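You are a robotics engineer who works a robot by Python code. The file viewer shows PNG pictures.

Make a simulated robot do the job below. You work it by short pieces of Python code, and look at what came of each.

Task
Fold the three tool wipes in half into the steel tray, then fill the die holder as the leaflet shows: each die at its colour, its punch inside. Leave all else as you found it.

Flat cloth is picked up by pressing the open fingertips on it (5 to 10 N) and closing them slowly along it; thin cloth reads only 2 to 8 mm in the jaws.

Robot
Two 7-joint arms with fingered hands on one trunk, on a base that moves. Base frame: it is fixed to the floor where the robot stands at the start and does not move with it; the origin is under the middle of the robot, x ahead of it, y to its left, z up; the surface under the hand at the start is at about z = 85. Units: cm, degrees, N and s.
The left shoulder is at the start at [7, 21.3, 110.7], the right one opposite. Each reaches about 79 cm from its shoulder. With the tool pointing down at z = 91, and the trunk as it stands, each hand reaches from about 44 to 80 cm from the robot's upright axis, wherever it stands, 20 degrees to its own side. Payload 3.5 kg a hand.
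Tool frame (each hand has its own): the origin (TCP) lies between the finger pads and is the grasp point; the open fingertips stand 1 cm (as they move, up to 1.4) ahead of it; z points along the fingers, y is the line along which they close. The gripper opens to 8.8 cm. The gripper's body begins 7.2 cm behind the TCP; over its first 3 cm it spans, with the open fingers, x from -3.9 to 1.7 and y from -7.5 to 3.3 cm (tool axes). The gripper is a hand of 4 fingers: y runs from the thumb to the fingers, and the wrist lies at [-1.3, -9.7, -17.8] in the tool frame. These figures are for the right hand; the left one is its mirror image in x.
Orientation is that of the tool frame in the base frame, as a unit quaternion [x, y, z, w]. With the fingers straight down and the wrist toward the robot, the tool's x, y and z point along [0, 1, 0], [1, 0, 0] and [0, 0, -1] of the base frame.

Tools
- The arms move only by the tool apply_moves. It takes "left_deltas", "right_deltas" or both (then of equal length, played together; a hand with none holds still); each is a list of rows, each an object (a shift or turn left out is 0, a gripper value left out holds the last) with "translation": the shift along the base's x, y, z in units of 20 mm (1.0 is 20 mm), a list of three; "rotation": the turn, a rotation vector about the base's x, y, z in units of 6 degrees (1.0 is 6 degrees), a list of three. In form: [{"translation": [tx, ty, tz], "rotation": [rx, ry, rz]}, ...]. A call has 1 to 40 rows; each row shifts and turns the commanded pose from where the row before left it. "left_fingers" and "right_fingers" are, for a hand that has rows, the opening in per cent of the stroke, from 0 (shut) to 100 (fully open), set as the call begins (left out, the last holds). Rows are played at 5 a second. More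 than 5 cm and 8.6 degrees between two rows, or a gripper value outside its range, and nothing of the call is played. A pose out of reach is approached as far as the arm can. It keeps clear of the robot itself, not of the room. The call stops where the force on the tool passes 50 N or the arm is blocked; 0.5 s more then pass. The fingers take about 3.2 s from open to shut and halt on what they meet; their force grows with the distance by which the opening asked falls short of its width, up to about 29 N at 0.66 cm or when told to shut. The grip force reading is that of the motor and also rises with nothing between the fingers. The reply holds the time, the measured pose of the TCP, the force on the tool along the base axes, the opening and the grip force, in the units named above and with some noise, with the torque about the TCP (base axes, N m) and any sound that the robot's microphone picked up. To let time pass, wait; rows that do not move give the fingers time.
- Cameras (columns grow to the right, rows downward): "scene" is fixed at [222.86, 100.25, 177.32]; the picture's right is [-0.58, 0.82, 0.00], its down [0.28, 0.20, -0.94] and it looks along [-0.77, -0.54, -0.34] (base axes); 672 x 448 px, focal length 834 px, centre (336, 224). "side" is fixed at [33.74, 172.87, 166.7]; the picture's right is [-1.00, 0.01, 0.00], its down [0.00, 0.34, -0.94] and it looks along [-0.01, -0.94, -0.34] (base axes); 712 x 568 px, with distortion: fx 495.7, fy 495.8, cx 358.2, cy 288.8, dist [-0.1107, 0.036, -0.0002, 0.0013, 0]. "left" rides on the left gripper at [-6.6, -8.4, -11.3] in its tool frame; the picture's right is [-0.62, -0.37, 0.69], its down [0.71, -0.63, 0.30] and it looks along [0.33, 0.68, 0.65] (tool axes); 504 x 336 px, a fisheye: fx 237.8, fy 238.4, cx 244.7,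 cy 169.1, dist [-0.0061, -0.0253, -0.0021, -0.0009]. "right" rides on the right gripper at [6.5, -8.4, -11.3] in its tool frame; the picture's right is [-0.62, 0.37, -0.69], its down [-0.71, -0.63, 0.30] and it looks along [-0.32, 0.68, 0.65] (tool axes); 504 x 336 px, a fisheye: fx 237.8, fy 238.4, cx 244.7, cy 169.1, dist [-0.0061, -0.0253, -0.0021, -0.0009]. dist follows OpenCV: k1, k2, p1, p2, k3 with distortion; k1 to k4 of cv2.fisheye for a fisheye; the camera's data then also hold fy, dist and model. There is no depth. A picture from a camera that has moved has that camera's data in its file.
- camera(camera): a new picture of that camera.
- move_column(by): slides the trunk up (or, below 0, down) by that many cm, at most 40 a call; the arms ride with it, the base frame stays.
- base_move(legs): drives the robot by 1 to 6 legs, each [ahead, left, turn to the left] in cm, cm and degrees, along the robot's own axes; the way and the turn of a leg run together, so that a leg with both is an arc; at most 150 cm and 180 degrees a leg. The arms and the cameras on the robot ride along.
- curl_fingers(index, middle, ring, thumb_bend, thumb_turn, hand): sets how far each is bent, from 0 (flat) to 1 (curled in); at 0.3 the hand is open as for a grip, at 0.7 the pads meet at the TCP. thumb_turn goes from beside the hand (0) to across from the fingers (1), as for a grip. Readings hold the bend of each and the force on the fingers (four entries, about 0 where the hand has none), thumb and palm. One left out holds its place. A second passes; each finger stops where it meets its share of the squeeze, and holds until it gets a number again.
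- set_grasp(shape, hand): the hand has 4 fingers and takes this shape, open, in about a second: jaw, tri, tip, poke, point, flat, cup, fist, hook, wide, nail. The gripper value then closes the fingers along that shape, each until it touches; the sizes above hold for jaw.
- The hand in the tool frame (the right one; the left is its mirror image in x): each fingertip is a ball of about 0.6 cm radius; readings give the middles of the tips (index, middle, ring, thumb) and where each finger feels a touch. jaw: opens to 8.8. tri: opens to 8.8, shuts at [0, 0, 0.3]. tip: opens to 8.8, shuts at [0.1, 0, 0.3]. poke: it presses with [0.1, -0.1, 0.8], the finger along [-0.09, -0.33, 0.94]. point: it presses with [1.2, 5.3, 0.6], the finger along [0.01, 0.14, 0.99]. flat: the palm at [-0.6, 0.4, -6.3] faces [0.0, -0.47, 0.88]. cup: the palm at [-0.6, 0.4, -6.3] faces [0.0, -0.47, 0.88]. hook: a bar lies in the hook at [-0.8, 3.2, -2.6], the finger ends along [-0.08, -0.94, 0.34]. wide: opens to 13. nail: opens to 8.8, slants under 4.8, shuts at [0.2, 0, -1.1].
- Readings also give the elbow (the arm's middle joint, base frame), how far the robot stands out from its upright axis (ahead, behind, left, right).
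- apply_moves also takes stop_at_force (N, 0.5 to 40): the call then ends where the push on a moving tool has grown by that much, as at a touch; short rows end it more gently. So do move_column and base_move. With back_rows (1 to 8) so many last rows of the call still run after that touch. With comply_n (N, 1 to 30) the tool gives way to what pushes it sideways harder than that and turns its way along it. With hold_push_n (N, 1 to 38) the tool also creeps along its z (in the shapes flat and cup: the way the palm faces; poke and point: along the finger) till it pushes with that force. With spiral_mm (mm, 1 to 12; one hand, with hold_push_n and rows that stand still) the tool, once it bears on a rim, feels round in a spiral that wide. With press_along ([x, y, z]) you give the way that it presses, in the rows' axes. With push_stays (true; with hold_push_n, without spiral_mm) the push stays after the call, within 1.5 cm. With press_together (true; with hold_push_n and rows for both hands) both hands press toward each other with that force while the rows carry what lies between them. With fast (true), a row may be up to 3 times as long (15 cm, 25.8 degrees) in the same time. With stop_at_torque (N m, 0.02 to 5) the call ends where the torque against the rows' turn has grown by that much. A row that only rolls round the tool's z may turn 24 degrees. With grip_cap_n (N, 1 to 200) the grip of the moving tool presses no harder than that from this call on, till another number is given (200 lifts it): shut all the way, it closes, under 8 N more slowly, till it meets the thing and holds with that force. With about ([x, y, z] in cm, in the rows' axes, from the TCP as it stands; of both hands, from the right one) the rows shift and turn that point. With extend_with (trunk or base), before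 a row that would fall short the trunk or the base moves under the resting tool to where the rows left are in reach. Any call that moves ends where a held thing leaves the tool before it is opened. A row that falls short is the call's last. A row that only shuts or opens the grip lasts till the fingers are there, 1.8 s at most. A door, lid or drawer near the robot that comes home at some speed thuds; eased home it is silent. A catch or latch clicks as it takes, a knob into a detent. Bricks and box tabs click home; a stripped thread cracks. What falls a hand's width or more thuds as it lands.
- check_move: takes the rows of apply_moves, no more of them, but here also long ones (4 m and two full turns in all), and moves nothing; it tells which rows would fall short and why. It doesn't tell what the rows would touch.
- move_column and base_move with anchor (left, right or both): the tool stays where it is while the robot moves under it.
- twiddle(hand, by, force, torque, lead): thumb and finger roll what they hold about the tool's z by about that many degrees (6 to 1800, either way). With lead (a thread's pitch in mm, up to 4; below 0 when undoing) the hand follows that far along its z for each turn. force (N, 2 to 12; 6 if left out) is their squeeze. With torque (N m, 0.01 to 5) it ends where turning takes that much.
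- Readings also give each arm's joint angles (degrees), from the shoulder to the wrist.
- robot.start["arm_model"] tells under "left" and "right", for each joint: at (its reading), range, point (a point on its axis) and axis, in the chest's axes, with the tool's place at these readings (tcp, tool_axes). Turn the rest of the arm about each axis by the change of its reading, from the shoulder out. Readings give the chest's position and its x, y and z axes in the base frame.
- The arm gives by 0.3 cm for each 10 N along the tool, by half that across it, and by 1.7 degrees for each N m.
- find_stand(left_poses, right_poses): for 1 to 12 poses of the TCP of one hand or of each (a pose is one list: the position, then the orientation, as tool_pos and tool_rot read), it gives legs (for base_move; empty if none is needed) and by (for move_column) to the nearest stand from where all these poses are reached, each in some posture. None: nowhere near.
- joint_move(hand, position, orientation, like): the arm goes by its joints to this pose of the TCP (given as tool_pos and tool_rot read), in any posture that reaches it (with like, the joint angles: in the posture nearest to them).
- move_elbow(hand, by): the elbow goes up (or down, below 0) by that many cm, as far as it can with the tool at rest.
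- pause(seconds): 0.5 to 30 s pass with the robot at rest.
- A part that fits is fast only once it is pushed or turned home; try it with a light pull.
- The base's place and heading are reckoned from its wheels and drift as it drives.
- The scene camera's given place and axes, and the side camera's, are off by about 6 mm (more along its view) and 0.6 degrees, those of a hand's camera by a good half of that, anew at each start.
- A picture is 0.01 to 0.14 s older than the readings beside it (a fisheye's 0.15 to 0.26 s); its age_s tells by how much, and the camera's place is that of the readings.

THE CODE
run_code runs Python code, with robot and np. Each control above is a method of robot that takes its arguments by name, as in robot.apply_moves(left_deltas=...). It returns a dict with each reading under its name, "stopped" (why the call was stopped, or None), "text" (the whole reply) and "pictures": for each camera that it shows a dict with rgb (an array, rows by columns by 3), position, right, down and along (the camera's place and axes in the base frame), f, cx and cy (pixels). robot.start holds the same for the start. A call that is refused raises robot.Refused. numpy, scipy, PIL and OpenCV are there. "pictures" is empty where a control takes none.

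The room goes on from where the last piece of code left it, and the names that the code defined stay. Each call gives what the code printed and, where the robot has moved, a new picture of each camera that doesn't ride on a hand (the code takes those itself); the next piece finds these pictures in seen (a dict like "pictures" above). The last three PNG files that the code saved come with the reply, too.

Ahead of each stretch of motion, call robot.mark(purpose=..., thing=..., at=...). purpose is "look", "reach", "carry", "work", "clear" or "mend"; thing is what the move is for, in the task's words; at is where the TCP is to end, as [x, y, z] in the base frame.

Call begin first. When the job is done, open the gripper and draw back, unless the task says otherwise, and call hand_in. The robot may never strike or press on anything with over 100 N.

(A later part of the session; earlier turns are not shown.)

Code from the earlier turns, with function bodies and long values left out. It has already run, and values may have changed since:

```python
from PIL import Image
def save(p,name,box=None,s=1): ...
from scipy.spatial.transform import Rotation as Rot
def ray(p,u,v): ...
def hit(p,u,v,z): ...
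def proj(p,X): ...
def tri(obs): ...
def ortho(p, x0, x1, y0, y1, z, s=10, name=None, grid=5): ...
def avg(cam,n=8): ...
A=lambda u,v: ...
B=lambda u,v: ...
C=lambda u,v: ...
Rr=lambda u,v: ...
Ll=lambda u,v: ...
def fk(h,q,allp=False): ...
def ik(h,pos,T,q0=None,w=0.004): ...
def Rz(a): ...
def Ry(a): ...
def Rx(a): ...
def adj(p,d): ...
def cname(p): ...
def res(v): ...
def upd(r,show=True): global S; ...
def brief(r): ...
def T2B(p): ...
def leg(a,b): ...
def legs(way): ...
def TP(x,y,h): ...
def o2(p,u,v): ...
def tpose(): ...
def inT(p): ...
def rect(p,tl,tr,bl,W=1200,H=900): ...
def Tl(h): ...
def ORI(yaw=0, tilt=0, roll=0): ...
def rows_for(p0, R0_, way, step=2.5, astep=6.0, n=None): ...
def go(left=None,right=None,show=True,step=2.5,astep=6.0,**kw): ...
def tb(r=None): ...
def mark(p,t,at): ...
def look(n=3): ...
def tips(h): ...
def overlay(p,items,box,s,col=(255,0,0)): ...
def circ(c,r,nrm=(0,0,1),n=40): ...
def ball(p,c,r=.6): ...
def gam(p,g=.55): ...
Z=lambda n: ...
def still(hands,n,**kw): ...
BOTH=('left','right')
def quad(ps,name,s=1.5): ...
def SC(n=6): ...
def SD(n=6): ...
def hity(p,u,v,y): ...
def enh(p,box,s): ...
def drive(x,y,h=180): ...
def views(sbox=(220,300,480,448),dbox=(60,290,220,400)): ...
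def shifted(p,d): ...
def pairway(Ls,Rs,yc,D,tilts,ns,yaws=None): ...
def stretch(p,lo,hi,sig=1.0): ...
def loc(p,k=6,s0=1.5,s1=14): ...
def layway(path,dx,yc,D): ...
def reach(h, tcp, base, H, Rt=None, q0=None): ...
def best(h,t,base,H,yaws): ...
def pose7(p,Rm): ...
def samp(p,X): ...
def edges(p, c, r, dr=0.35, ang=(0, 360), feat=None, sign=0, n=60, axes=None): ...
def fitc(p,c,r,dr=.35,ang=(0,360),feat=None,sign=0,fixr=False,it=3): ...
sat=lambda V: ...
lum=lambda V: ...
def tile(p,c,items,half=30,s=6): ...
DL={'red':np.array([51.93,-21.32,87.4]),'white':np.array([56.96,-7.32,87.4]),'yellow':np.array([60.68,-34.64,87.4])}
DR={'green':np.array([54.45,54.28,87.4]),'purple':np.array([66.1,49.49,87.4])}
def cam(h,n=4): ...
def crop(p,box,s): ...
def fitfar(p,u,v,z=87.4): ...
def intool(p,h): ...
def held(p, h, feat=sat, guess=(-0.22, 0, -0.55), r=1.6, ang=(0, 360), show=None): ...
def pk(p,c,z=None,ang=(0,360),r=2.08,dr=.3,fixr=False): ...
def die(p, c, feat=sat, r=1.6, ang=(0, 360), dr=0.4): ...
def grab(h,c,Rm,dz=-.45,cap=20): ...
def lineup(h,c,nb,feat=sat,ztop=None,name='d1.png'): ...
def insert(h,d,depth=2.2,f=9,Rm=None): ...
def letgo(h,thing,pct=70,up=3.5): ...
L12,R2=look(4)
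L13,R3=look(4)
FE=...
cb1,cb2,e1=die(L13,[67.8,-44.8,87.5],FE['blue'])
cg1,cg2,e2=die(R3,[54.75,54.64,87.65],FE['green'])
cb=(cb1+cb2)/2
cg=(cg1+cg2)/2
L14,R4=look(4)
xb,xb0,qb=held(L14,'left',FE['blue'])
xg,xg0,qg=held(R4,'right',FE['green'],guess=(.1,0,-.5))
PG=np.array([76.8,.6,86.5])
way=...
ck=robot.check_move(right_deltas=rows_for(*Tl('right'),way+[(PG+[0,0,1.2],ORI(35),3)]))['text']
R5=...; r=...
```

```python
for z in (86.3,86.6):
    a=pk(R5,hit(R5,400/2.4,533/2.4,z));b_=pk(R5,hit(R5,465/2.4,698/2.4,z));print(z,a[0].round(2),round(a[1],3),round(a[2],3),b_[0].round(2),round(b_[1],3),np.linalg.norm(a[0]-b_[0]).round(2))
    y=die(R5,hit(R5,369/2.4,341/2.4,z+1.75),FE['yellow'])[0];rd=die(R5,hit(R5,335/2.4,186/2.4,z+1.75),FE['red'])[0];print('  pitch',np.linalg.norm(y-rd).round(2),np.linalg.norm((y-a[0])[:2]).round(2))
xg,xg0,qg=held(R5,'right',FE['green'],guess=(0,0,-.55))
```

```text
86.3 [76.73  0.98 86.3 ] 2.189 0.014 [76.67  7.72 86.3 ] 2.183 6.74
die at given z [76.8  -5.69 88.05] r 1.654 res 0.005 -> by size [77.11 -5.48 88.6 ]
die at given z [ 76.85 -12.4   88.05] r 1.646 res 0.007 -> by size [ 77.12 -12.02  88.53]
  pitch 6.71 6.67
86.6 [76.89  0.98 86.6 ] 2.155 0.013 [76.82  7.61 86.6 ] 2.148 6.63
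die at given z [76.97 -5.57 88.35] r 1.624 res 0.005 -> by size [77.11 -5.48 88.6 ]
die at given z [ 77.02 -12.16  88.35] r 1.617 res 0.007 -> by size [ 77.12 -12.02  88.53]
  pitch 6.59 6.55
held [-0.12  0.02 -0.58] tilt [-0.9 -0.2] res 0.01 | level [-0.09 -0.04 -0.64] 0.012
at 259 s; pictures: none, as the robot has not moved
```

```python
RS=1.577;RP=2.085
def scaled(p,c,rm,rt):return p['position']+(np.array(c)-p['position'])*rt/rm
def dieS(p,c,k,ang=(0,360)):
    c1,r1,e,E=fitc(p,c,1.6,.4,ang=ang,feat=FE[k],sign=1);cs=scaled(p,c1,r1,RS);print('die',k,cs.round(2),'res',round(e,3));return cs
def pkS(p,c,ang=(0,360)):
    c1,r1,e=pk(p,c,ang=ang,dr=.4);cs=scaled(p,c1,r1,RP);print('pocket',cs.round(2),'res',round(e,3));return cs
def heldS(p,h,k):
    x,x0,q=held(p,h,FE[k],guess=(-.2 if h=='left' else 0,0,-.55),r=RS)
    n=np.array([x[3],x[4],1]);n/=np.linalg.norm(n)
    b=x[:3]+2.6*n;t,Rm=Tl(h);print('bottom in tool',b.round(2),'in T',(t+Rm@b).round(2));return b,n,x[:3]
PG=pkS(R5,[76.89,.98,86.6]);b,n,_=heldS(R5,'right','green')
Rm=ORI(35)
r=go(right=[(PG+[0,0,2.4]-Rm@b,Rm,2),(PG+[0,0,.7]-Rm@b,Rm,2)])
R6=cam('right')
y=dieS(R6,[77.2,-5.4,88.9],'yellow');rd=dieS(R6,[77.2,-11.8,88.9],'red');print('predicted',(2*y-rd-[0,0,1.75]).round(2),np.linalg.norm(y-rd))
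b,n,top=heldS(R6,'right','green');t,Rm=Tl('right');cb=t+Rm@b
def show(p,cb,n,pc,name='d1.png'):
    Image.fromarray(np.hstack([tile(p,cb,[circ(cb,2.0,n),circ(pc,RP)],60,6),tile(gam(p,.6),cb,[],60,6)])).save(name)
show(R6,cb,Rm@n,y+[-.05,6.4,-1.75])
```

```text
pocket [77.19  0.97 87.2 ] res 0.013
held [-0.03 -0.1  -0.74] tilt [-0.9 -0.2] res 0.01 | level [ 0.01 -0.16 -0.8 ] 0.012
bottom in tool [-0.07 -0.11  1.86] in T [75.86  1.82 91.88]
t 259.7 stopped None base (array([121.4,   8.2]), 179.7) chest z 116.0
  left [ 67.83 -45.17  86.91] [ 0.2  0.  20.3] F [ 0.5 -0.5  1.1] gap 3.0 grip 14.1 ff [7.2, 6.8, 0.1, 0.0, 13.7, 0.1]
  right [77.15  0.76 89.7 ] [-0.3  0.2 34.8] F [ 0.1 -0.1 -2.4] gap 2.93 grip 20.0 ff [9.3, 9.8, 0.1, 0.0, 19.2, 0.1]
   ['left_touch: [[-0.68, 1.74, 0.37], [0.57, 1.72, 0.34], -, [-0.17, -2.0, 0.23]]', 'right_touch: [[0.56, 1.75, 0.26], [-0.76, 1.88, 0.26], -, [-0.13, -1.8, 0.24]]', "right joints allow a turn about the tool's z of: [50.0, -150.0]"]
die yellow [77.17 -5.6  88.53] res 0.005
die red [ 77.26 -12.02  88.55] res 0.009
predicted [77.08  0.83 86.77] 6.4258566296144854
held [-0.08 -0.01 -0.66] tilt [-1.5  0.1] res 0.01 | level [ 0.   -0.14 -0.81] 0.013
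bottom in tool [-0.14 -0.    1.94] in T [77.07  0.87 87.76]
at 260 s; pictures: scene, side, d1.png
```

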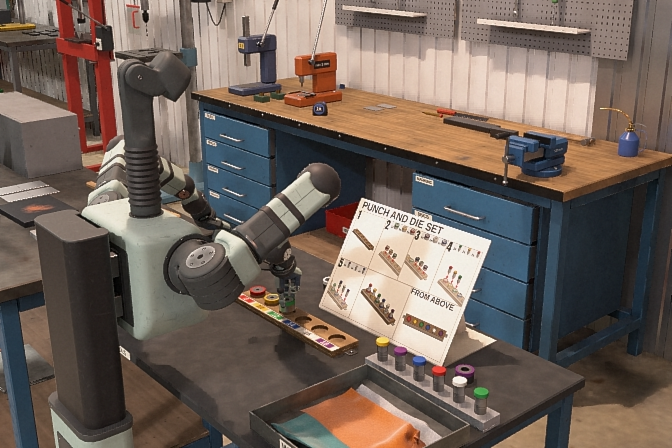

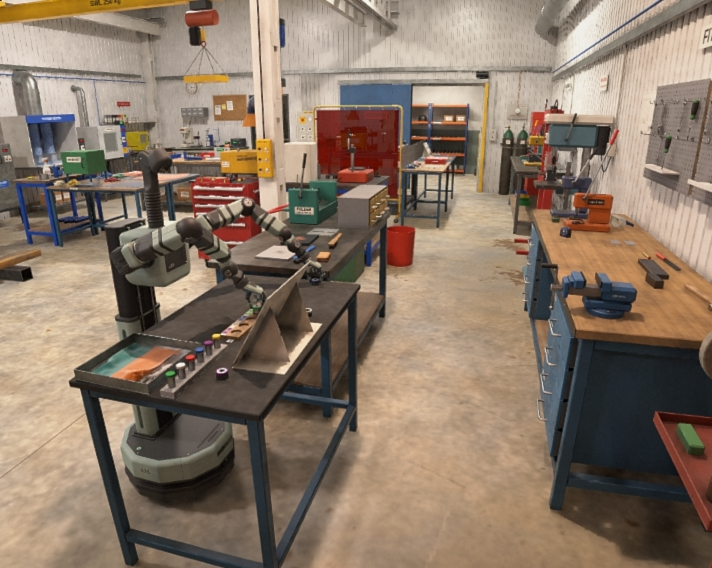

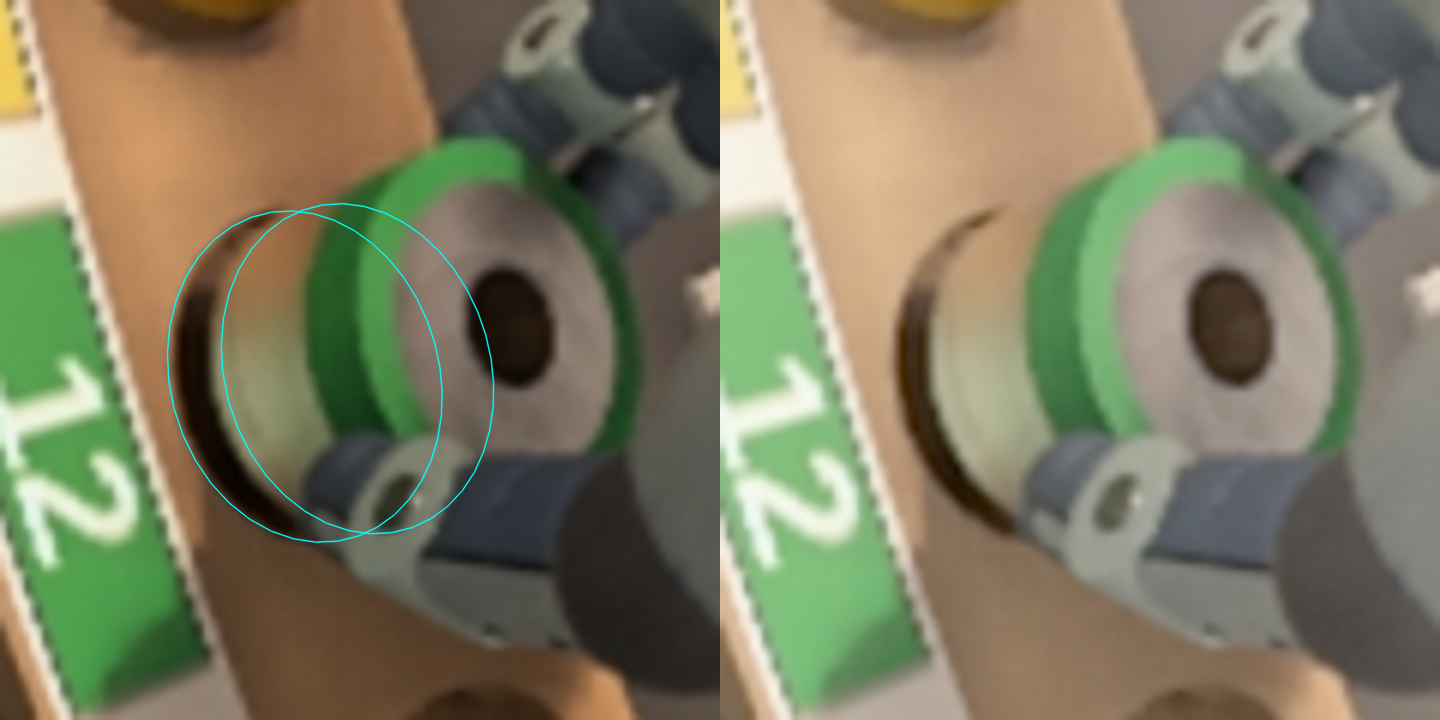

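```python
r=insert('right',[.02,-.03],depth=2.4)
R7=cam('right');b,n,top=heldS(R7,'right','green');t,Rm=Tl('right');cb=t+Rm@b
y=dieS(R7,[77.2,-5.5,88.6],'yellow');print('top',(t+Rm@top).round(2))
show(R7,cb,Rm@n,y+[-.05,6.4,-1.75])
```

```text
t 261.6 stopped stopped in row 7 (right hand): the force on the tool changed by as much as was asked; the commanded pose now lies on the row's line, as far along as the tool got base (array([121.4,   8.2]), 179.7) chest z 115.99
  left [ 67.81 -45.17  86.91] [ 0.2  0.  20.3] F [ 0.5 -0.4  1.1] gap 3.0 grip 14.2 ff [7.2, 6.7, 0.0, 0.1, 13.5, 0.0]
  right [77.11  0.83 88.67] [-0.2  0.1 34.8] F [ 0.1  0.2 -2.4] gap 2.95 grip 19.4 ff [9.8, 9.9, 0.0, 0.0, 19.6, 0.0]
   ['left_touch: [[-0.65, 1.82, 0.38], [0.71, 1.68, 0.36], -, [-0.16, -1.96, 0.22]]', 'right_touch: [[0.64, 1.79, 0.29], [-0.76, 2.0, 0.24], -, [-0.09, -1.85, 0.27]]', "right joints allow a turn about the tool's z of: [50.0, -140.0]", "stopped in row 7 (right hand): the force on the tool changed by as much as was asked; the commanded pose now lies on the row's line, as far along as the tool got"]
sank [ 0.04 -0.06  1.03]
held [-0.11 -0.03 -0.86] tilt [ 0.4 -3.3] res 0.013 | level [-0.3   0.27 -0.5 ] 0.024
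bottom in tool [-0.09 -0.18  1.73] in T [77.21  1.   86.94]
die yellow [77.19 -5.59 88.75] res 0.007
top [77.08  0.94 89.53]
at 262 s; pictures: scene, side, d1.png
```

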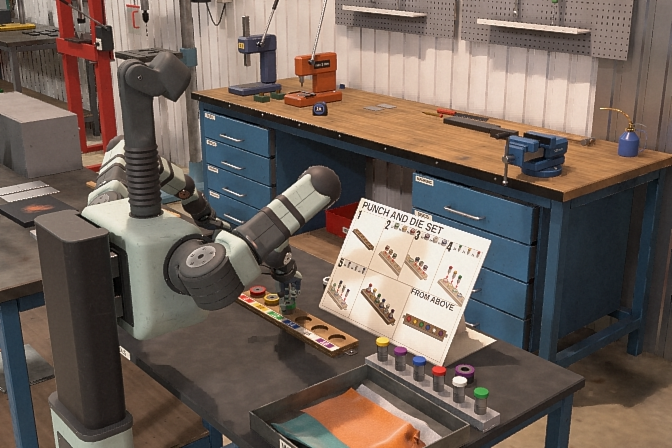

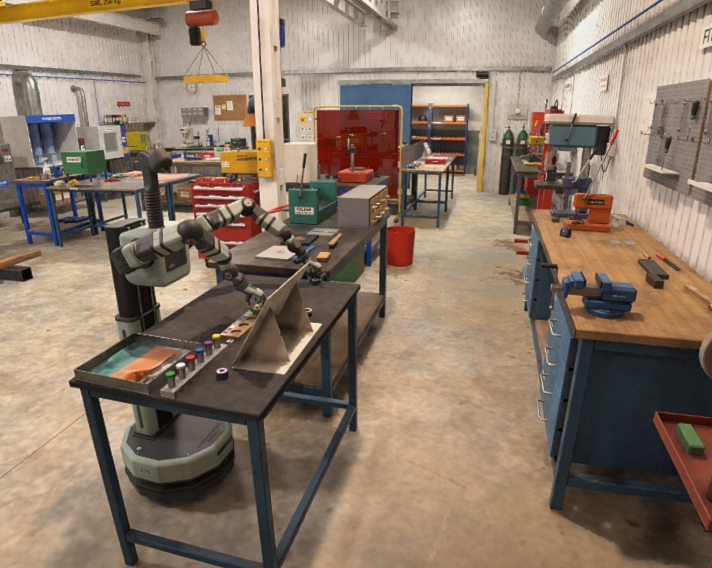

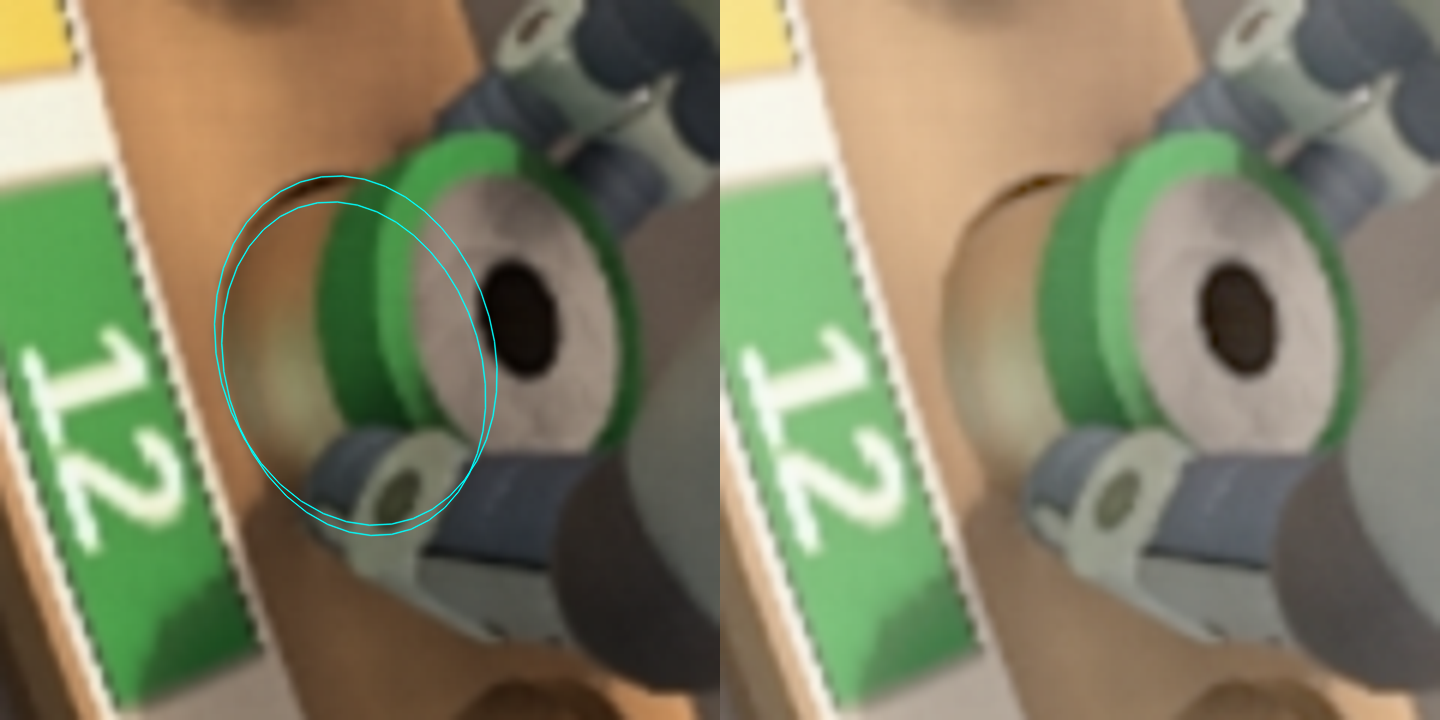

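```python
def retry(h,d,depth=1.5,f=9):
    t,Rm=Tl(h);d=np.r_[d[:2],0]
    r=go(**{h:[(t+d+[0,0,.03],Rm,2),(t+d+[0,0,-depth],Rm,int(round(depth/.25)))]},stop_at_force=f)
    print('sank',(t-Tl(h)[0]).round(2));return r
r=retry('right',[-.11,-.19])
R7=cam('right');b,n,top=heldS(R7,'right','green');t,Rm=Tl('right');cb=t+Rm@b
y=dieS(R7,[77.2,-5.5,88.6],'yellow');print('top',(t+Rm@top).round(2))
show(R7,cb,Rm@n,y+[-.05,6.4,-1.75])
```

```text
t 264.0 stopped stopped in row 8 (right hand): the force on the tool changed by as much as was asked; the commanded pose now lies on the row's line, as far along as the tool got base (array([121.4,   8.2]), 179.7) chest z 116.0
  left [ 67.83 -45.15  86.92] [ 0.2  0.  20.3] F [ 0.5 -0.5  0.7] gap 3.0 grip 13.9 ff [7.4, 6.5, 0.0, 0.0, 13.5, 0.0]
  right [76.96  0.52 87.82] [-0.4  0.8 34.8] F [0.2 1.1 0.7] gap 3.0 grip 20.1 ff [10.8, 9.1, 0.0, 0.1, 19.1, 0.0]
   ['left_touch: [[-0.74, 1.82, 0.38], [0.54, 1.7, 0.27], -, [-0.2, -1.96, 0.19]]', 'right_touch: [[0.51, 1.88, 0.3], [-0.61, 1.91, 0.35], -, [0.18, -1.9, 0.2]]', "right joints allow a turn about the tool's z of: [50.0, -140.0]", "stopped in row 8 (right hand): the force on the tool changed by as much as was asked; the commanded pose now lies on the row's line, as far along as the tool got"]
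sank [0.15 0.31 0.85]
held [-0.1  -0.1  -0.81] tilt [-2.   0.2] res 0.012 | level [-0.01 -0.26 -0.99] 0.015
bottom in tool [-0.19 -0.1   1.79] in T [76.91  0.71 86.03]
die yellow [77.21 -5.58 88.73] res 0.01
top [77.    0.67 88.63]
at 264 s; pictures: scene, side, d1.png
```

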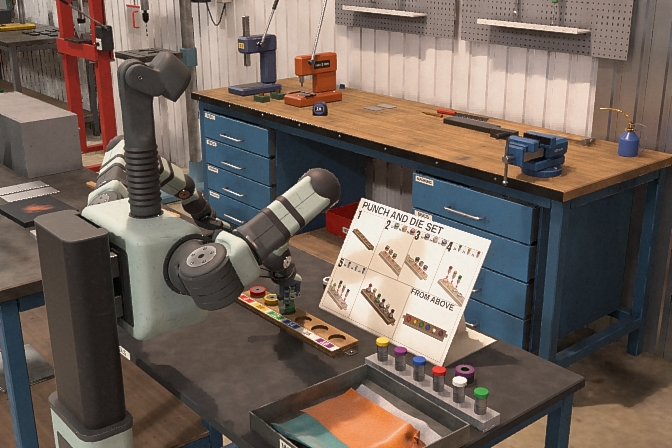

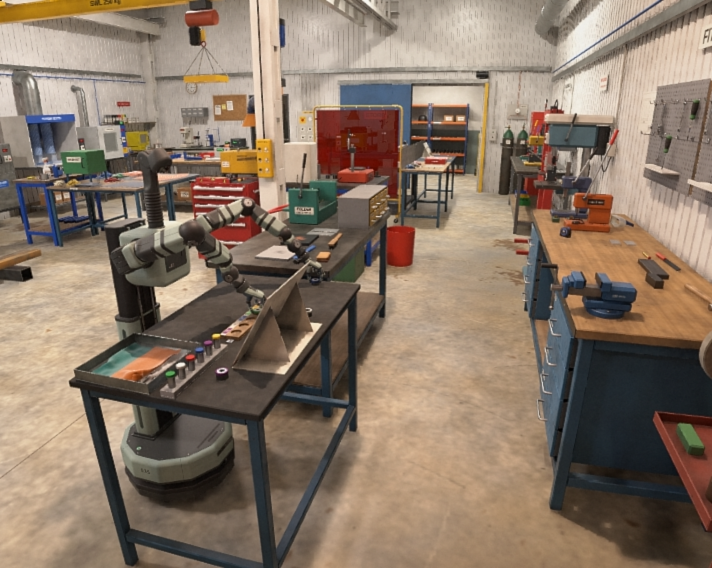

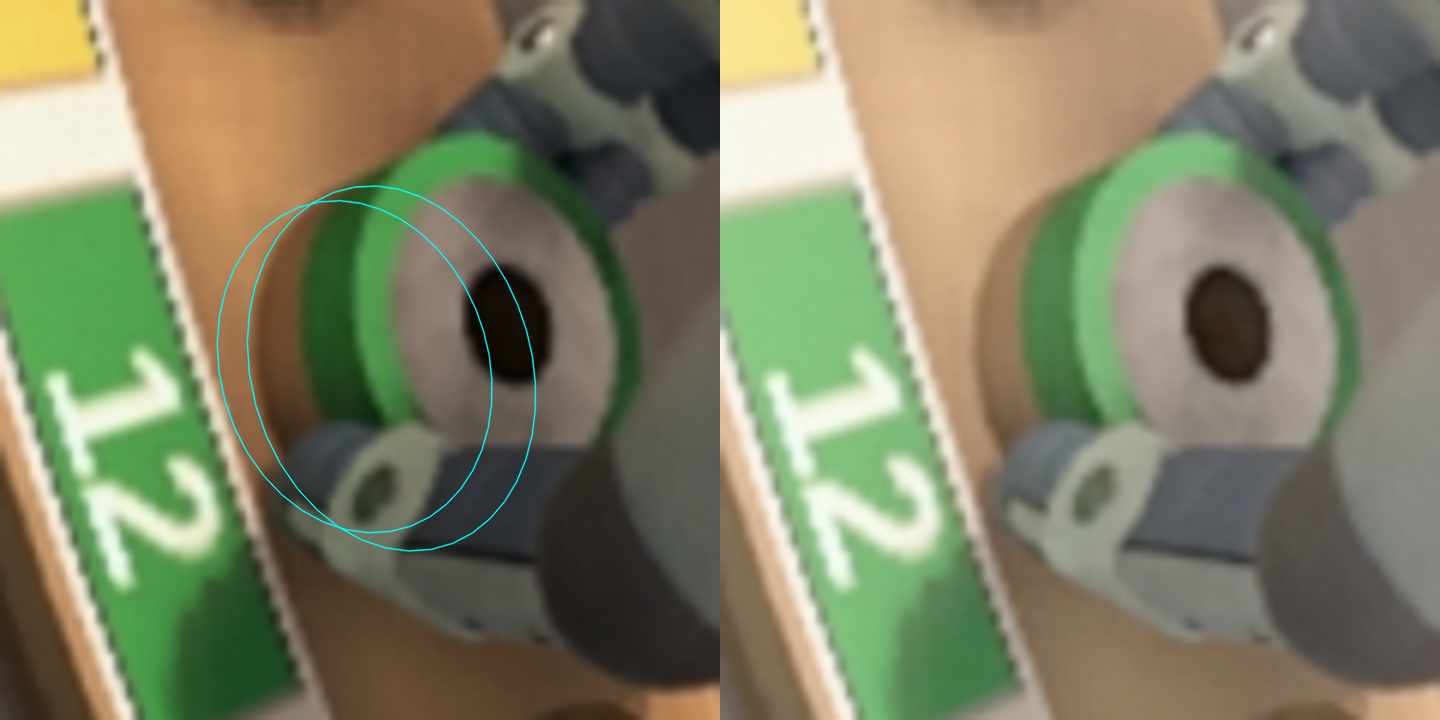

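```python
r=letgo('right','green die')
R8=cam('right');GR={k:dieS(R8,c,k) for k,c in (('green',[77.05,.75,88.6]),('yellow',[77.2,-5.6,88.6]),('red',[77.25,-12,88.6]))}
PB=np.array([76.42,6.4,86.6]);hb=np.array([-.16,.08,2.1]);Rm=ORI(-25)
DR['purple']=np.array([66.27,49.6,87.7])
p0=Tl('left')[0]
wl=[(p0+[0.1,0.3,2.5],ORI(20),2),(p0+[1,5,6.5],ORI(16),2),(np.array([75,-8,94]),ORI(-15),9),(PB+[-.3,-2,4.2]-Rm@hb,ORI(-23),4),(PB+[0,0,2.4]-Rm@hb,Rm,2),(PB+[0,0,.8]-Rm@hb,Rm,2)]
wr=[(np.array([76.8,6,95]),ORI(31),2),(np.array([75.5,36,97]),ORI(8),8),(np.array([70,47.5,96]),ORI(2),4),(DR['purple']+[.4,0,5],ORI(0),2),(DR['purple']+[0,0,2.5],ORI(0),2)]
ck=robot.check_move(left_deltas=rows_for(*Tl('left'),wl))['text'];print(ck)
ck2=robot.check_move(right_deltas=rows_for(*Tl('right'),wr))['text'];print(ck2)
assert ck.startswith('every') and ck2.startswith('every')
mark('carry','blue die',PB+[0,0,1.3])
r=go(left=wl,right=wr)
L15,R9=look(4)
b,n,top=heldS(L15,'left','blue');t,Rm=Tl('left');cb=t+Rm@b
w=pkS(L15,PB+[-.08,6.4,0]);pu=pkS(L15,PB+[-.16,12.8,0]);print(np.linalg.norm(w-pu))
show(L15,cb,Rm@n,w+[.08,-6.4,0])
quad([(L15,R9)],'l1.png',1.5)
```

```text
t 266.3 stopped None base (array([121.4,   8.2]), 179.7) chest z 116.0
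  left [ 67.87 -45.17  86.91] [ 0.2  0.  20.3] F [ 0.8 -0.4  1. ] gap 3.0 grip 14.0 ff [7.1, 6.5, 0.1, 0.1, 13.6, 0.0]
  right [77.11  0.61 91.3 ] [-0.2  0.1 34.7] F [-0.3  0.1 -0.1] gap 6.1 grip 0.0 ff [0.0, 0.0, 0.0, 0.1, 0.0, 0.1]
   ['left_touch: [[-0.7, 1.79, 0.32], [0.61, 1.72, 0.32], -, [-0.15, -2.13, 0.15]]', "right joints allow a turn about the tool's z of: [50.0, -140.0]"]
die green [77.46  0.71 89.06] res 0.006
die yellow [77.22 -5.57 88.82] res 0.006
die red [ 77.27 -12.02  88.81] res 0.011
left hand would fall short: row 16, 17 (row 16: the arm would meet the other arm; short by 2.2 cm and 1.0 degrees; the last pose is in reach with the trunk moved by -25.0 cm; with extend_with the robot looks for a place from which the rows are in reach)
left fingertips at the last pose, as now bent (base frame): [[74.3, -11.7, 89.1], [73.5, -12.9, 89.2], [74.4, -15.6, 95.0], [77.3, -15.2, 89.3]]
every row is in reach
right fingertips at the last pose, as now bent (base frame): [[73.1, 30.9, 89.9], [73.4, 32.3, 89.9], [77.9, 32.5, 94.9], [80.5, 29.7, 90.0]]
Traceback (most recent call last):
  File "code87", line 10, in <module>
    assert ck.startswith('every') and ck2.startswith('every')
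           ^^^^^^^^^^^^^^^^^^^^^^^^^^^^^^^^^^^^^^^^^^^^^^^^^^
AssertionError
at 266 s; pictures: scene, side
```

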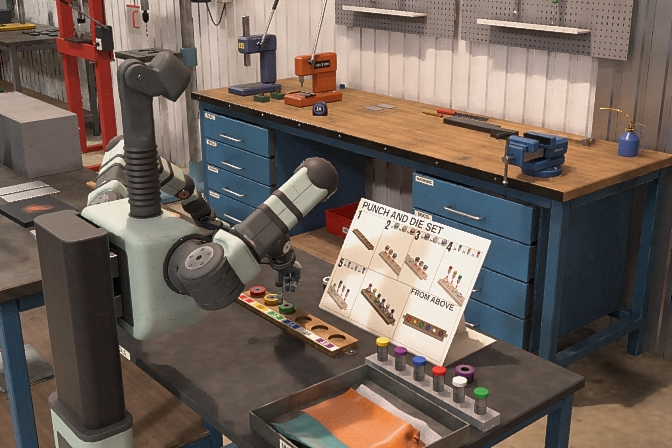

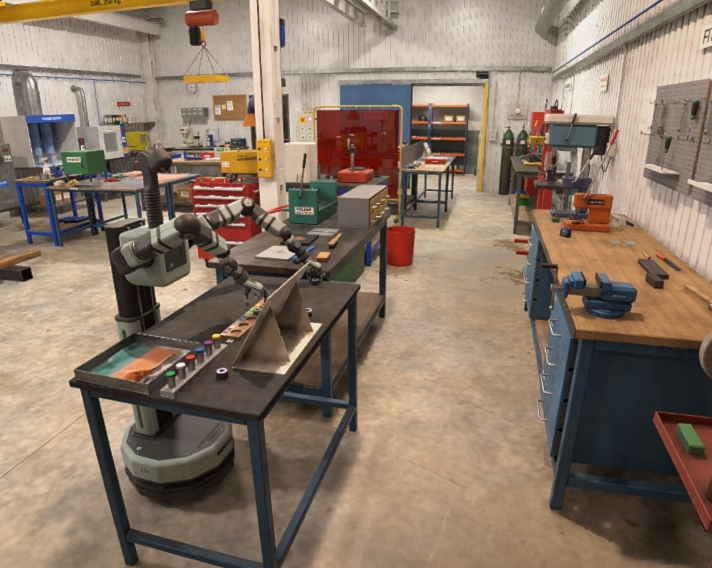

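```python
def chk(left=None,right=None):
    a={}
    if left is not None:a['left_deltas']=rows_for(*Tl('left'),left)
    if right is not None:a['right_deltas']=rows_for(*Tl('right'),right)
    if len(a)==2:
        n=max(len(v) for v in a.values())
        for k in a:a[k]=a[k]+[{'translation':[0,0,0]}]*(n-len(a[k]))
    t=robot.check_move(**a)['text'];print([l for l in t.split('\n') if 'fingertips' not in l]);return t.startswith('every')
assert chk(wl,wr)
mark('carry','blue die',PB+[0,0,1.3])
r=go(left=wl,right=wr)
L15,R9=look(4)
b,n,top=heldS(L15,'left','blue');t,Rm=Tl('left');cb=t+Rm@b
w=pkS(L15,PB+[-.08,6.4,0]);pu=pkS(L15,PB+[-.16,12.8,0]);print(np.linalg.norm(w-pu))
show(L15,cb,Rm@n,w+[.08,-6.4,0])
quad([(L15,R9)],'l1.png',1.5)
```

```text
['every row is in reach']
t 271.7 stopped None base (array([121.4,   8.2]), 179.7) chest z 116.01
  left [76.39  6.33 89.5 ] [  0.    0.  -24.9] F [-0.1 -0.3 -2.4] gap 2.83 grip 19.9 ff [10.5, 8.2, 0.0, 0.0, 18.2, 0.0]
  right [66.24 49.49 90.18] [ 0.1 -0.1  0. ] F [ 0.  -0.1 -0.3] gap 6.1 grip 0.2 ff [0.0, 0.0, 0.1, 0.0, 0.1, 0.0]
   ['left_touch: [[-0.73, 1.85, 0.38], [0.75, 1.71, 0.31], -, [-0.17, -1.99, 0.22]]', "left joints allow a turn about the tool's z of: [170.0, -70.0]", "right joints allow a turn about the tool's z of: [110.0, -90.0]"]
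held [-0.17  0.15 -0.37] tilt [ 4.  -0.2] res 0.01 | level [-0.31 -0.1  -0.66] 0.024
bottom in tool [0.01 0.13 2.22] in T [76.26  6.37 87.28]
pocket [76.21 12.7  86.79] res 0.011
pocket [76.07 19.11 86.7 ] res 0.013
6.408109452295079
at 272 s; pictures: scene, side, d1.png, l1.png
```

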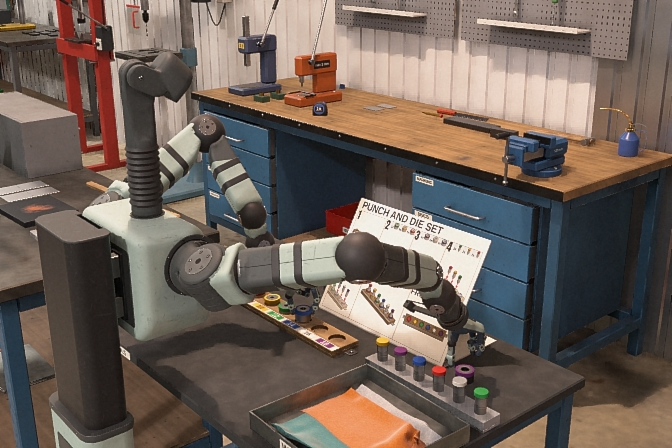

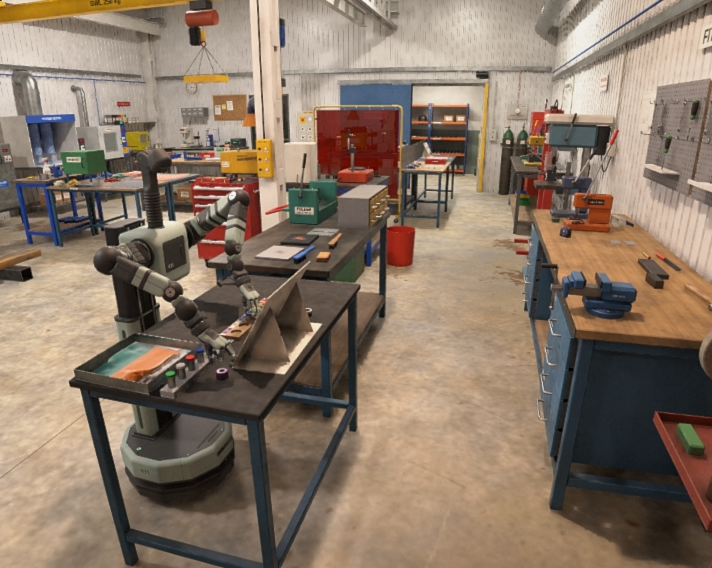

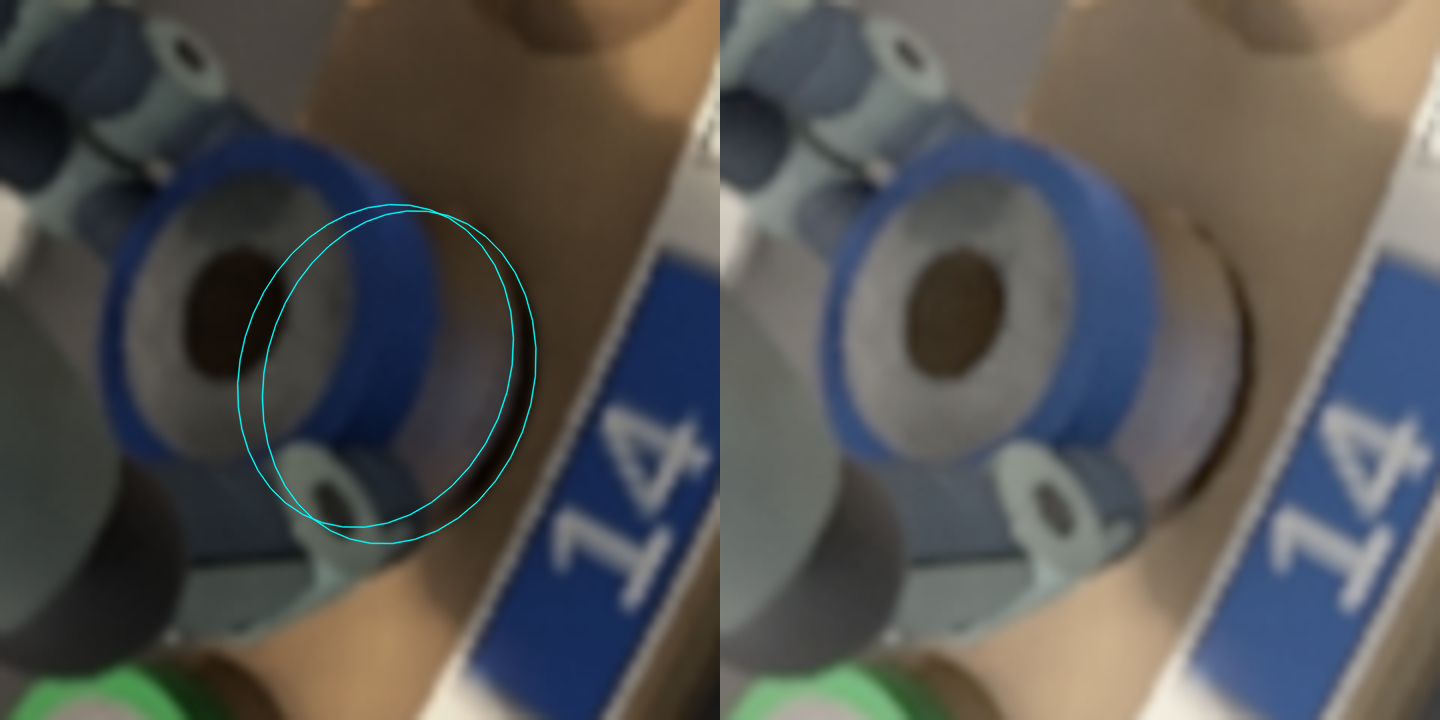

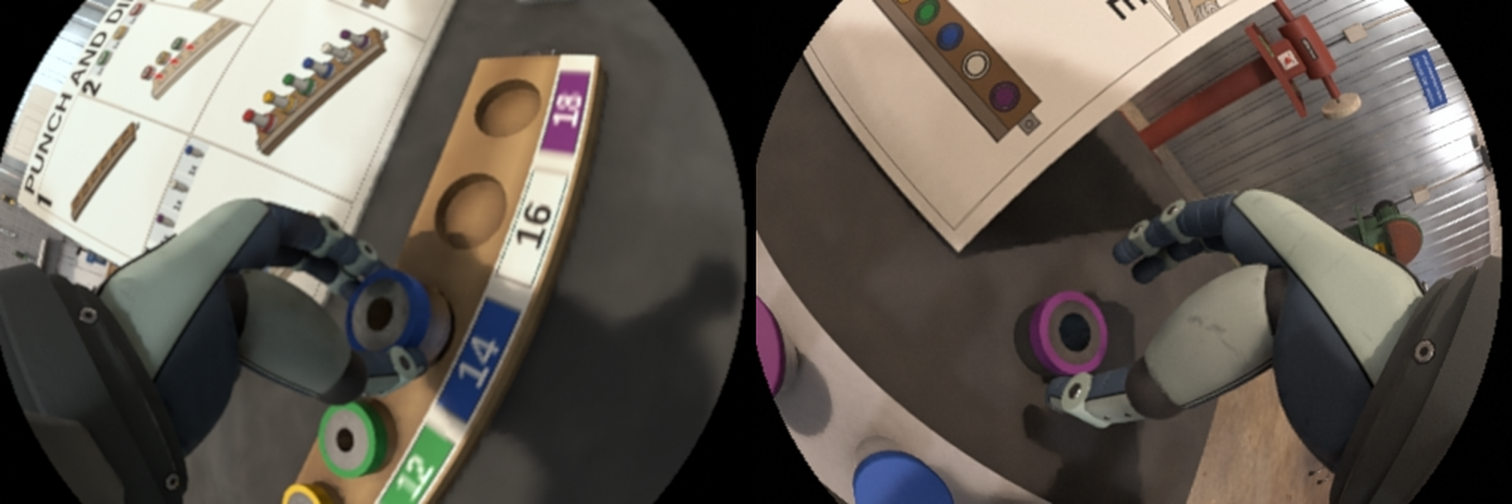

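```python
g_=dieS(L15,[76.4,0,88.4],'green');pc=(g_+w)/2;print('pocket from both sides',pc.round(2),'die',cb.round(2))
d=(pc-cb)[:2]*.5+(w+[.09,-6.4,0]-cb)[:2]*.5;print(d)
assert np.linalg.norm(d)<.3
r=insert('left',d,depth=2.2)
L16=cam('left');b,n,top=heldS(L16,'left','blue');t,Rm=Tl('left');cb=t+Rm@b
w=pkS(L16,w);g_=dieS(L16,g_,'green');print('top',(t+Rm@top).round(2))
show(L16,cb,Rm@n,w+[.09,-6.4,0])
```

```text
die green [ 7.666e+01 -7.000e-02  8.860e+01] res 0.007
pocket from both sides [76.43  6.32 87.7 ] die [76.26  6.37 87.28]
[ 0.1062793  -0.06143308]
t 273.8 stopped stopped in row 8 (left hand): the force on the tool changed by as much as was asked; the commanded pose now lies on the row's line, as far along as the tool got base (array([121.4,   8.2]), 179.7) chest z 116.0
  left [76.35  6.18 88.36] [ -0.1  -0.1 -24.9] F [-1.7 -1.   0.4] gap 2.86 grip 19.9 ff [11.2, 9.1, 0.0, 0.0, 18.5, 0.0]
  right [66.25 49.53 90.17] [ 0.1 -0.1  0. ] F [0.1 0.  0.1] gap 6.1 grip 0.0 ff [0.0, 0.0, 0.1, 0.1, 0.0, 0.1]
   ['left_touch: [[-0.67, 1.88, 0.32], [0.62, 1.8, 0.27], -, [-0.04, -1.88, 0.15]]', "left joints allow a turn about the tool's z of: [170.0, -70.0]", "stopped in row 8 (left hand): the force on the tool changed by as much as was asked; the commanded pose now lies on the row's line, as far along as the tool got"]
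sank [0.03 0.14 1.14]
held [-0.18  0.22 -0.81] tilt [-5.  -6.2] res 0.009 | level [0.33 0.96 0.12] 0.077
bottom in tool [-0.4  -0.06  1.76] in T [76.57  6.52 86.6 ]
pocket [76.28 12.82 86.83] res 0.014
die green [7.674e+01 8.000e-02 8.866e+01] res 0.006
top [76.22  6.44 89.17]
at 274 s; pictures: scene, side, d1.png
```

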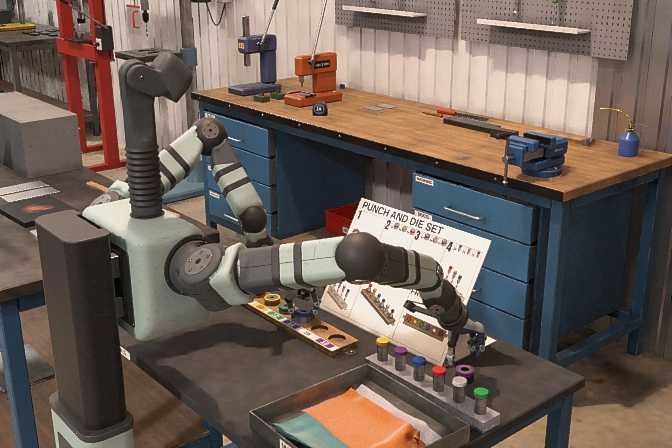

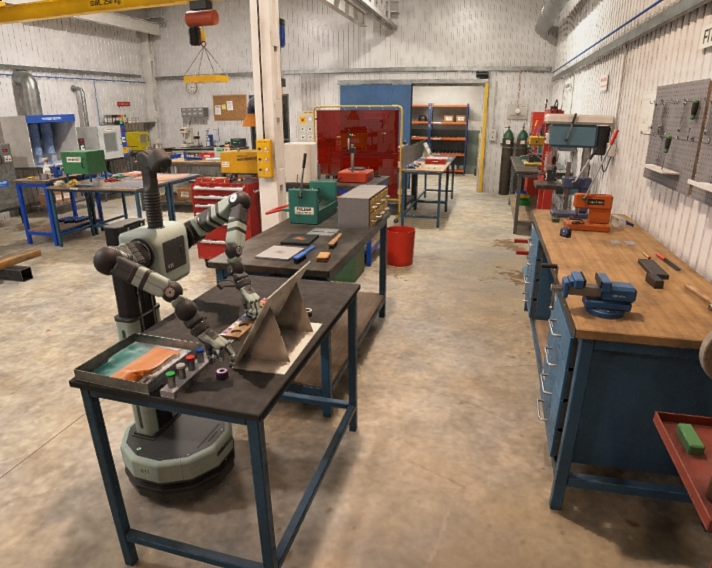

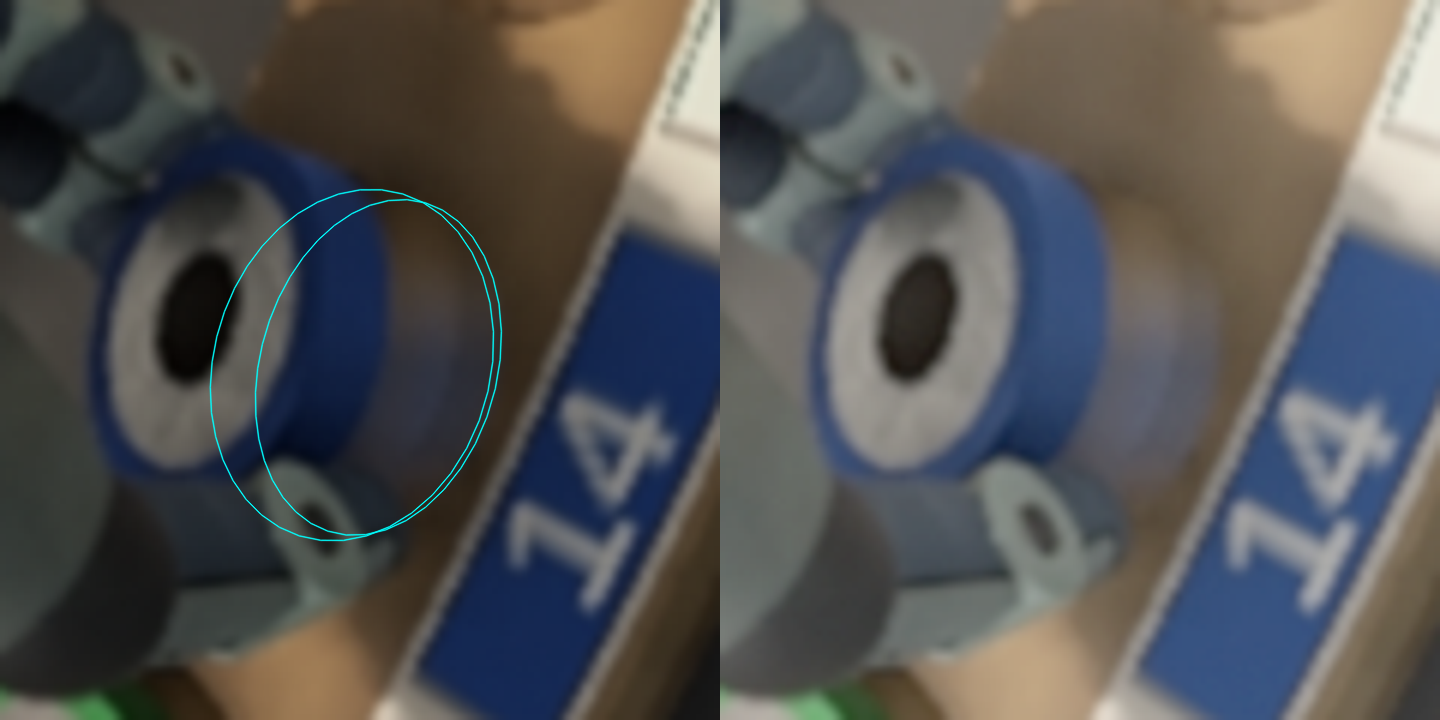

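```python
t,Rm=Tl('left');nT=Rm@n;ax=np.cross(nT,[0,0,-1.]);print(nT,np.degrees(np.linalg.norm(ax)))
Q=Rot.from_rotvec(ax*.75).as_matrix();R2_=Q@Rm
cb2=cb+[-.24,-.14,0];t2=cb2-R2_@b;print(t2-t)
r=go(left=[(t2+[0,0,.03],R2_,3),(t2+[0,0,-1.2],R2_,5)],stop_at_force=9)
print('sank',(t-Tl('left')[0]).round(2))
L16=cam('left');b,n,top=heldS(L16,'left','blue');t,Rm=Tl('left');cb=t+Rm@b
w=pkS(L16,w);g_=dieS(L16,g_,'green');print('top',(t+Rm@top).round(2),'axis',(Rm@n).round(3))
show(L16,cb,Rm@n,w+[.09,-6.4,0])
```

```text
[ 0.1350837   0.0319346  -0.99031943] 7.953064031442457
[-0.06018059 -0.09748961  0.02107969]
t 275.8 stopped stopped in row 8 (left hand): the force on the tool changed by as much as was asked; the commanded pose now lies on the row's line, as far along as the tool got base (array([121.4,   8.2]), 179.7) chest z 116.0
  left [76.34  6.07 88.25] [ -2.7   5.2 -25. ] F [-2.  -0.9  2.6] gap 2.86 grip 20.3 ff [11.5, 8.8, 0.1, 0.0, 18.8, 0.0]
  right [66.22 49.52 90.17] [ 0.1 -0.1  0. ] F [ 0.  -0.4 -0.2] gap 6.1 grip 0.1 ff [0.0, 0.0, 0.1, 0.1, 0.0, 0.0]
   ['left_touch: [[-0.75, 1.89, 0.34], [0.65, 1.84, 0.25], -, [-0.04, -1.88, 0.3]]', "left joints allow a turn about the tool's z of: [160.0, -60.0]", "stopped in row 8 (left hand): the force on the tool changed by as much as was asked; the commanded pose now lies on the row's line, as far along as the tool got"]
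sank [0.01 0.11 0.11]
held [-0.2   0.33 -0.94] tilt [ -7.4 -11.1] res 0.006 | level [-0.88 -0.67 -1.62] 0.029
bottom in tool [-0.52 -0.16  1.59] in T [76.55  6.44 86.62]
pocket [76.23 12.72 86.86] res 0.015
die green [76.68 -0.   88.64] res 0.009
top [76.21  6.42 89.2 ] axis [ 0.128  0.008 -0.992]
at 276 s; pictures: scene, side, d1.png
```

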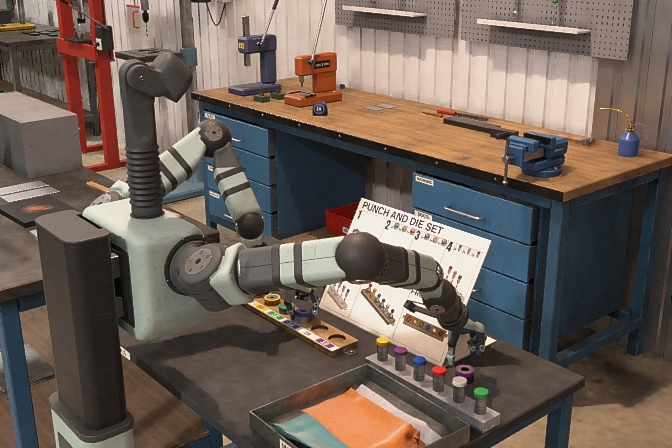

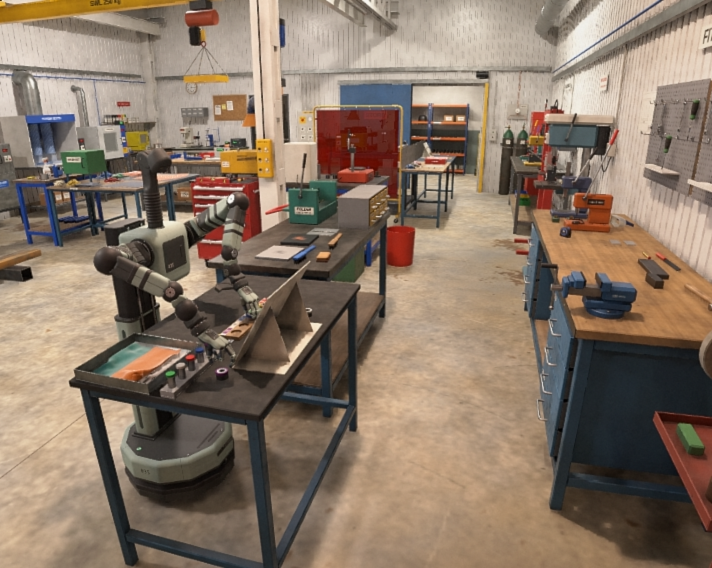

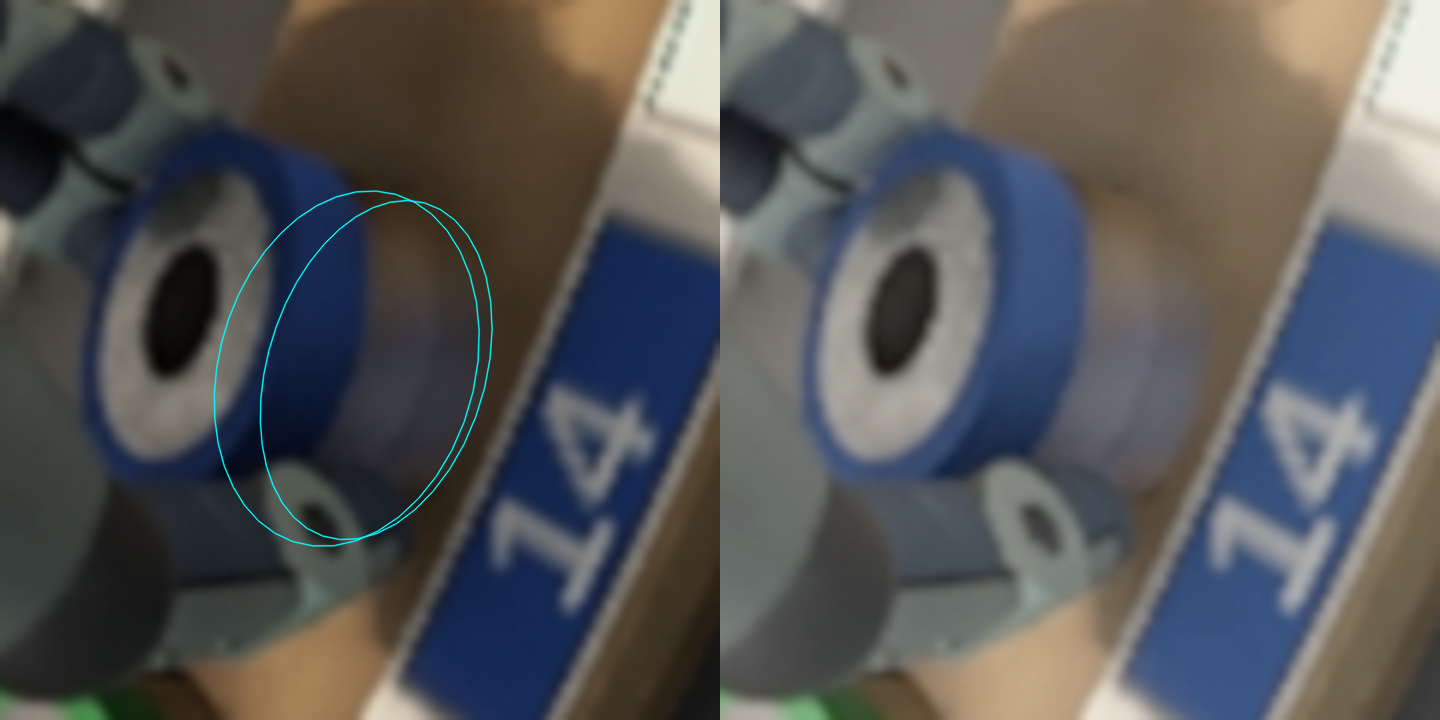

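```python
t,Rm=Tl('left')
mark('mend','blue die',t+[0,0,1])
r=go(left=[(t+[0,0,1.0],Rm,2)])
L17=cam('left');b,n,top=heldS(L17,'left','blue');t,Rm=Tl('left');cb=t+Rm@b
w=pkS(L17,w);g_=dieS(L17,g_,'green');print('top',(t+Rm@top).round(2),'axis',(Rm@n).round(3))
show(L17,cb,Rm@n,w+[.09,-6.4,0])
```

```text
t 276.6 stopped None base (array([121.4,   8.2]), 179.7) chest z 116.0
  left [76.48  6.13 89.06] [ -2.7   5.3 -25. ] F [ 0.1 -0.3 -2.6] gap 2.81 grip 19.9 ff [10.6, 7.8, 0.1, 0.0, 17.9, 0.0]
  right [66.25 49.53 90.19] [ 0.1 -0.1  0. ] F [ 0.2 -0.4 -0.2] gap 6.1 grip 0.0 ff [0.0, 0.0, 0.1, 0.0, 0.0, 0.0]
   ['left_touch: [[-0.78, 1.81, 0.37], [0.62, 1.66, 0.33], -, [-0.22, -1.94, 0.37]]', "left joints allow a turn about the tool's z of: [160.0, -50.0]"]
held [-0.32  0.23 -0.88] tilt [-4.4 -7.8] res 0.008 | level [ 0.11  0.77 -0.21] 0.07
bottom in tool [-0.51 -0.12  1.69] in T [76.63  6.5  87.33]
pocket [76.17 12.68 87.14] res 0.018
die green [ 7.661e+01 -5.000e-02  8.892e+01] res 0.009
top [76.49  6.54 89.93] axis [ 0.056 -0.014 -0.998]
at 277 s; pictures: scene, side, d1.png
```

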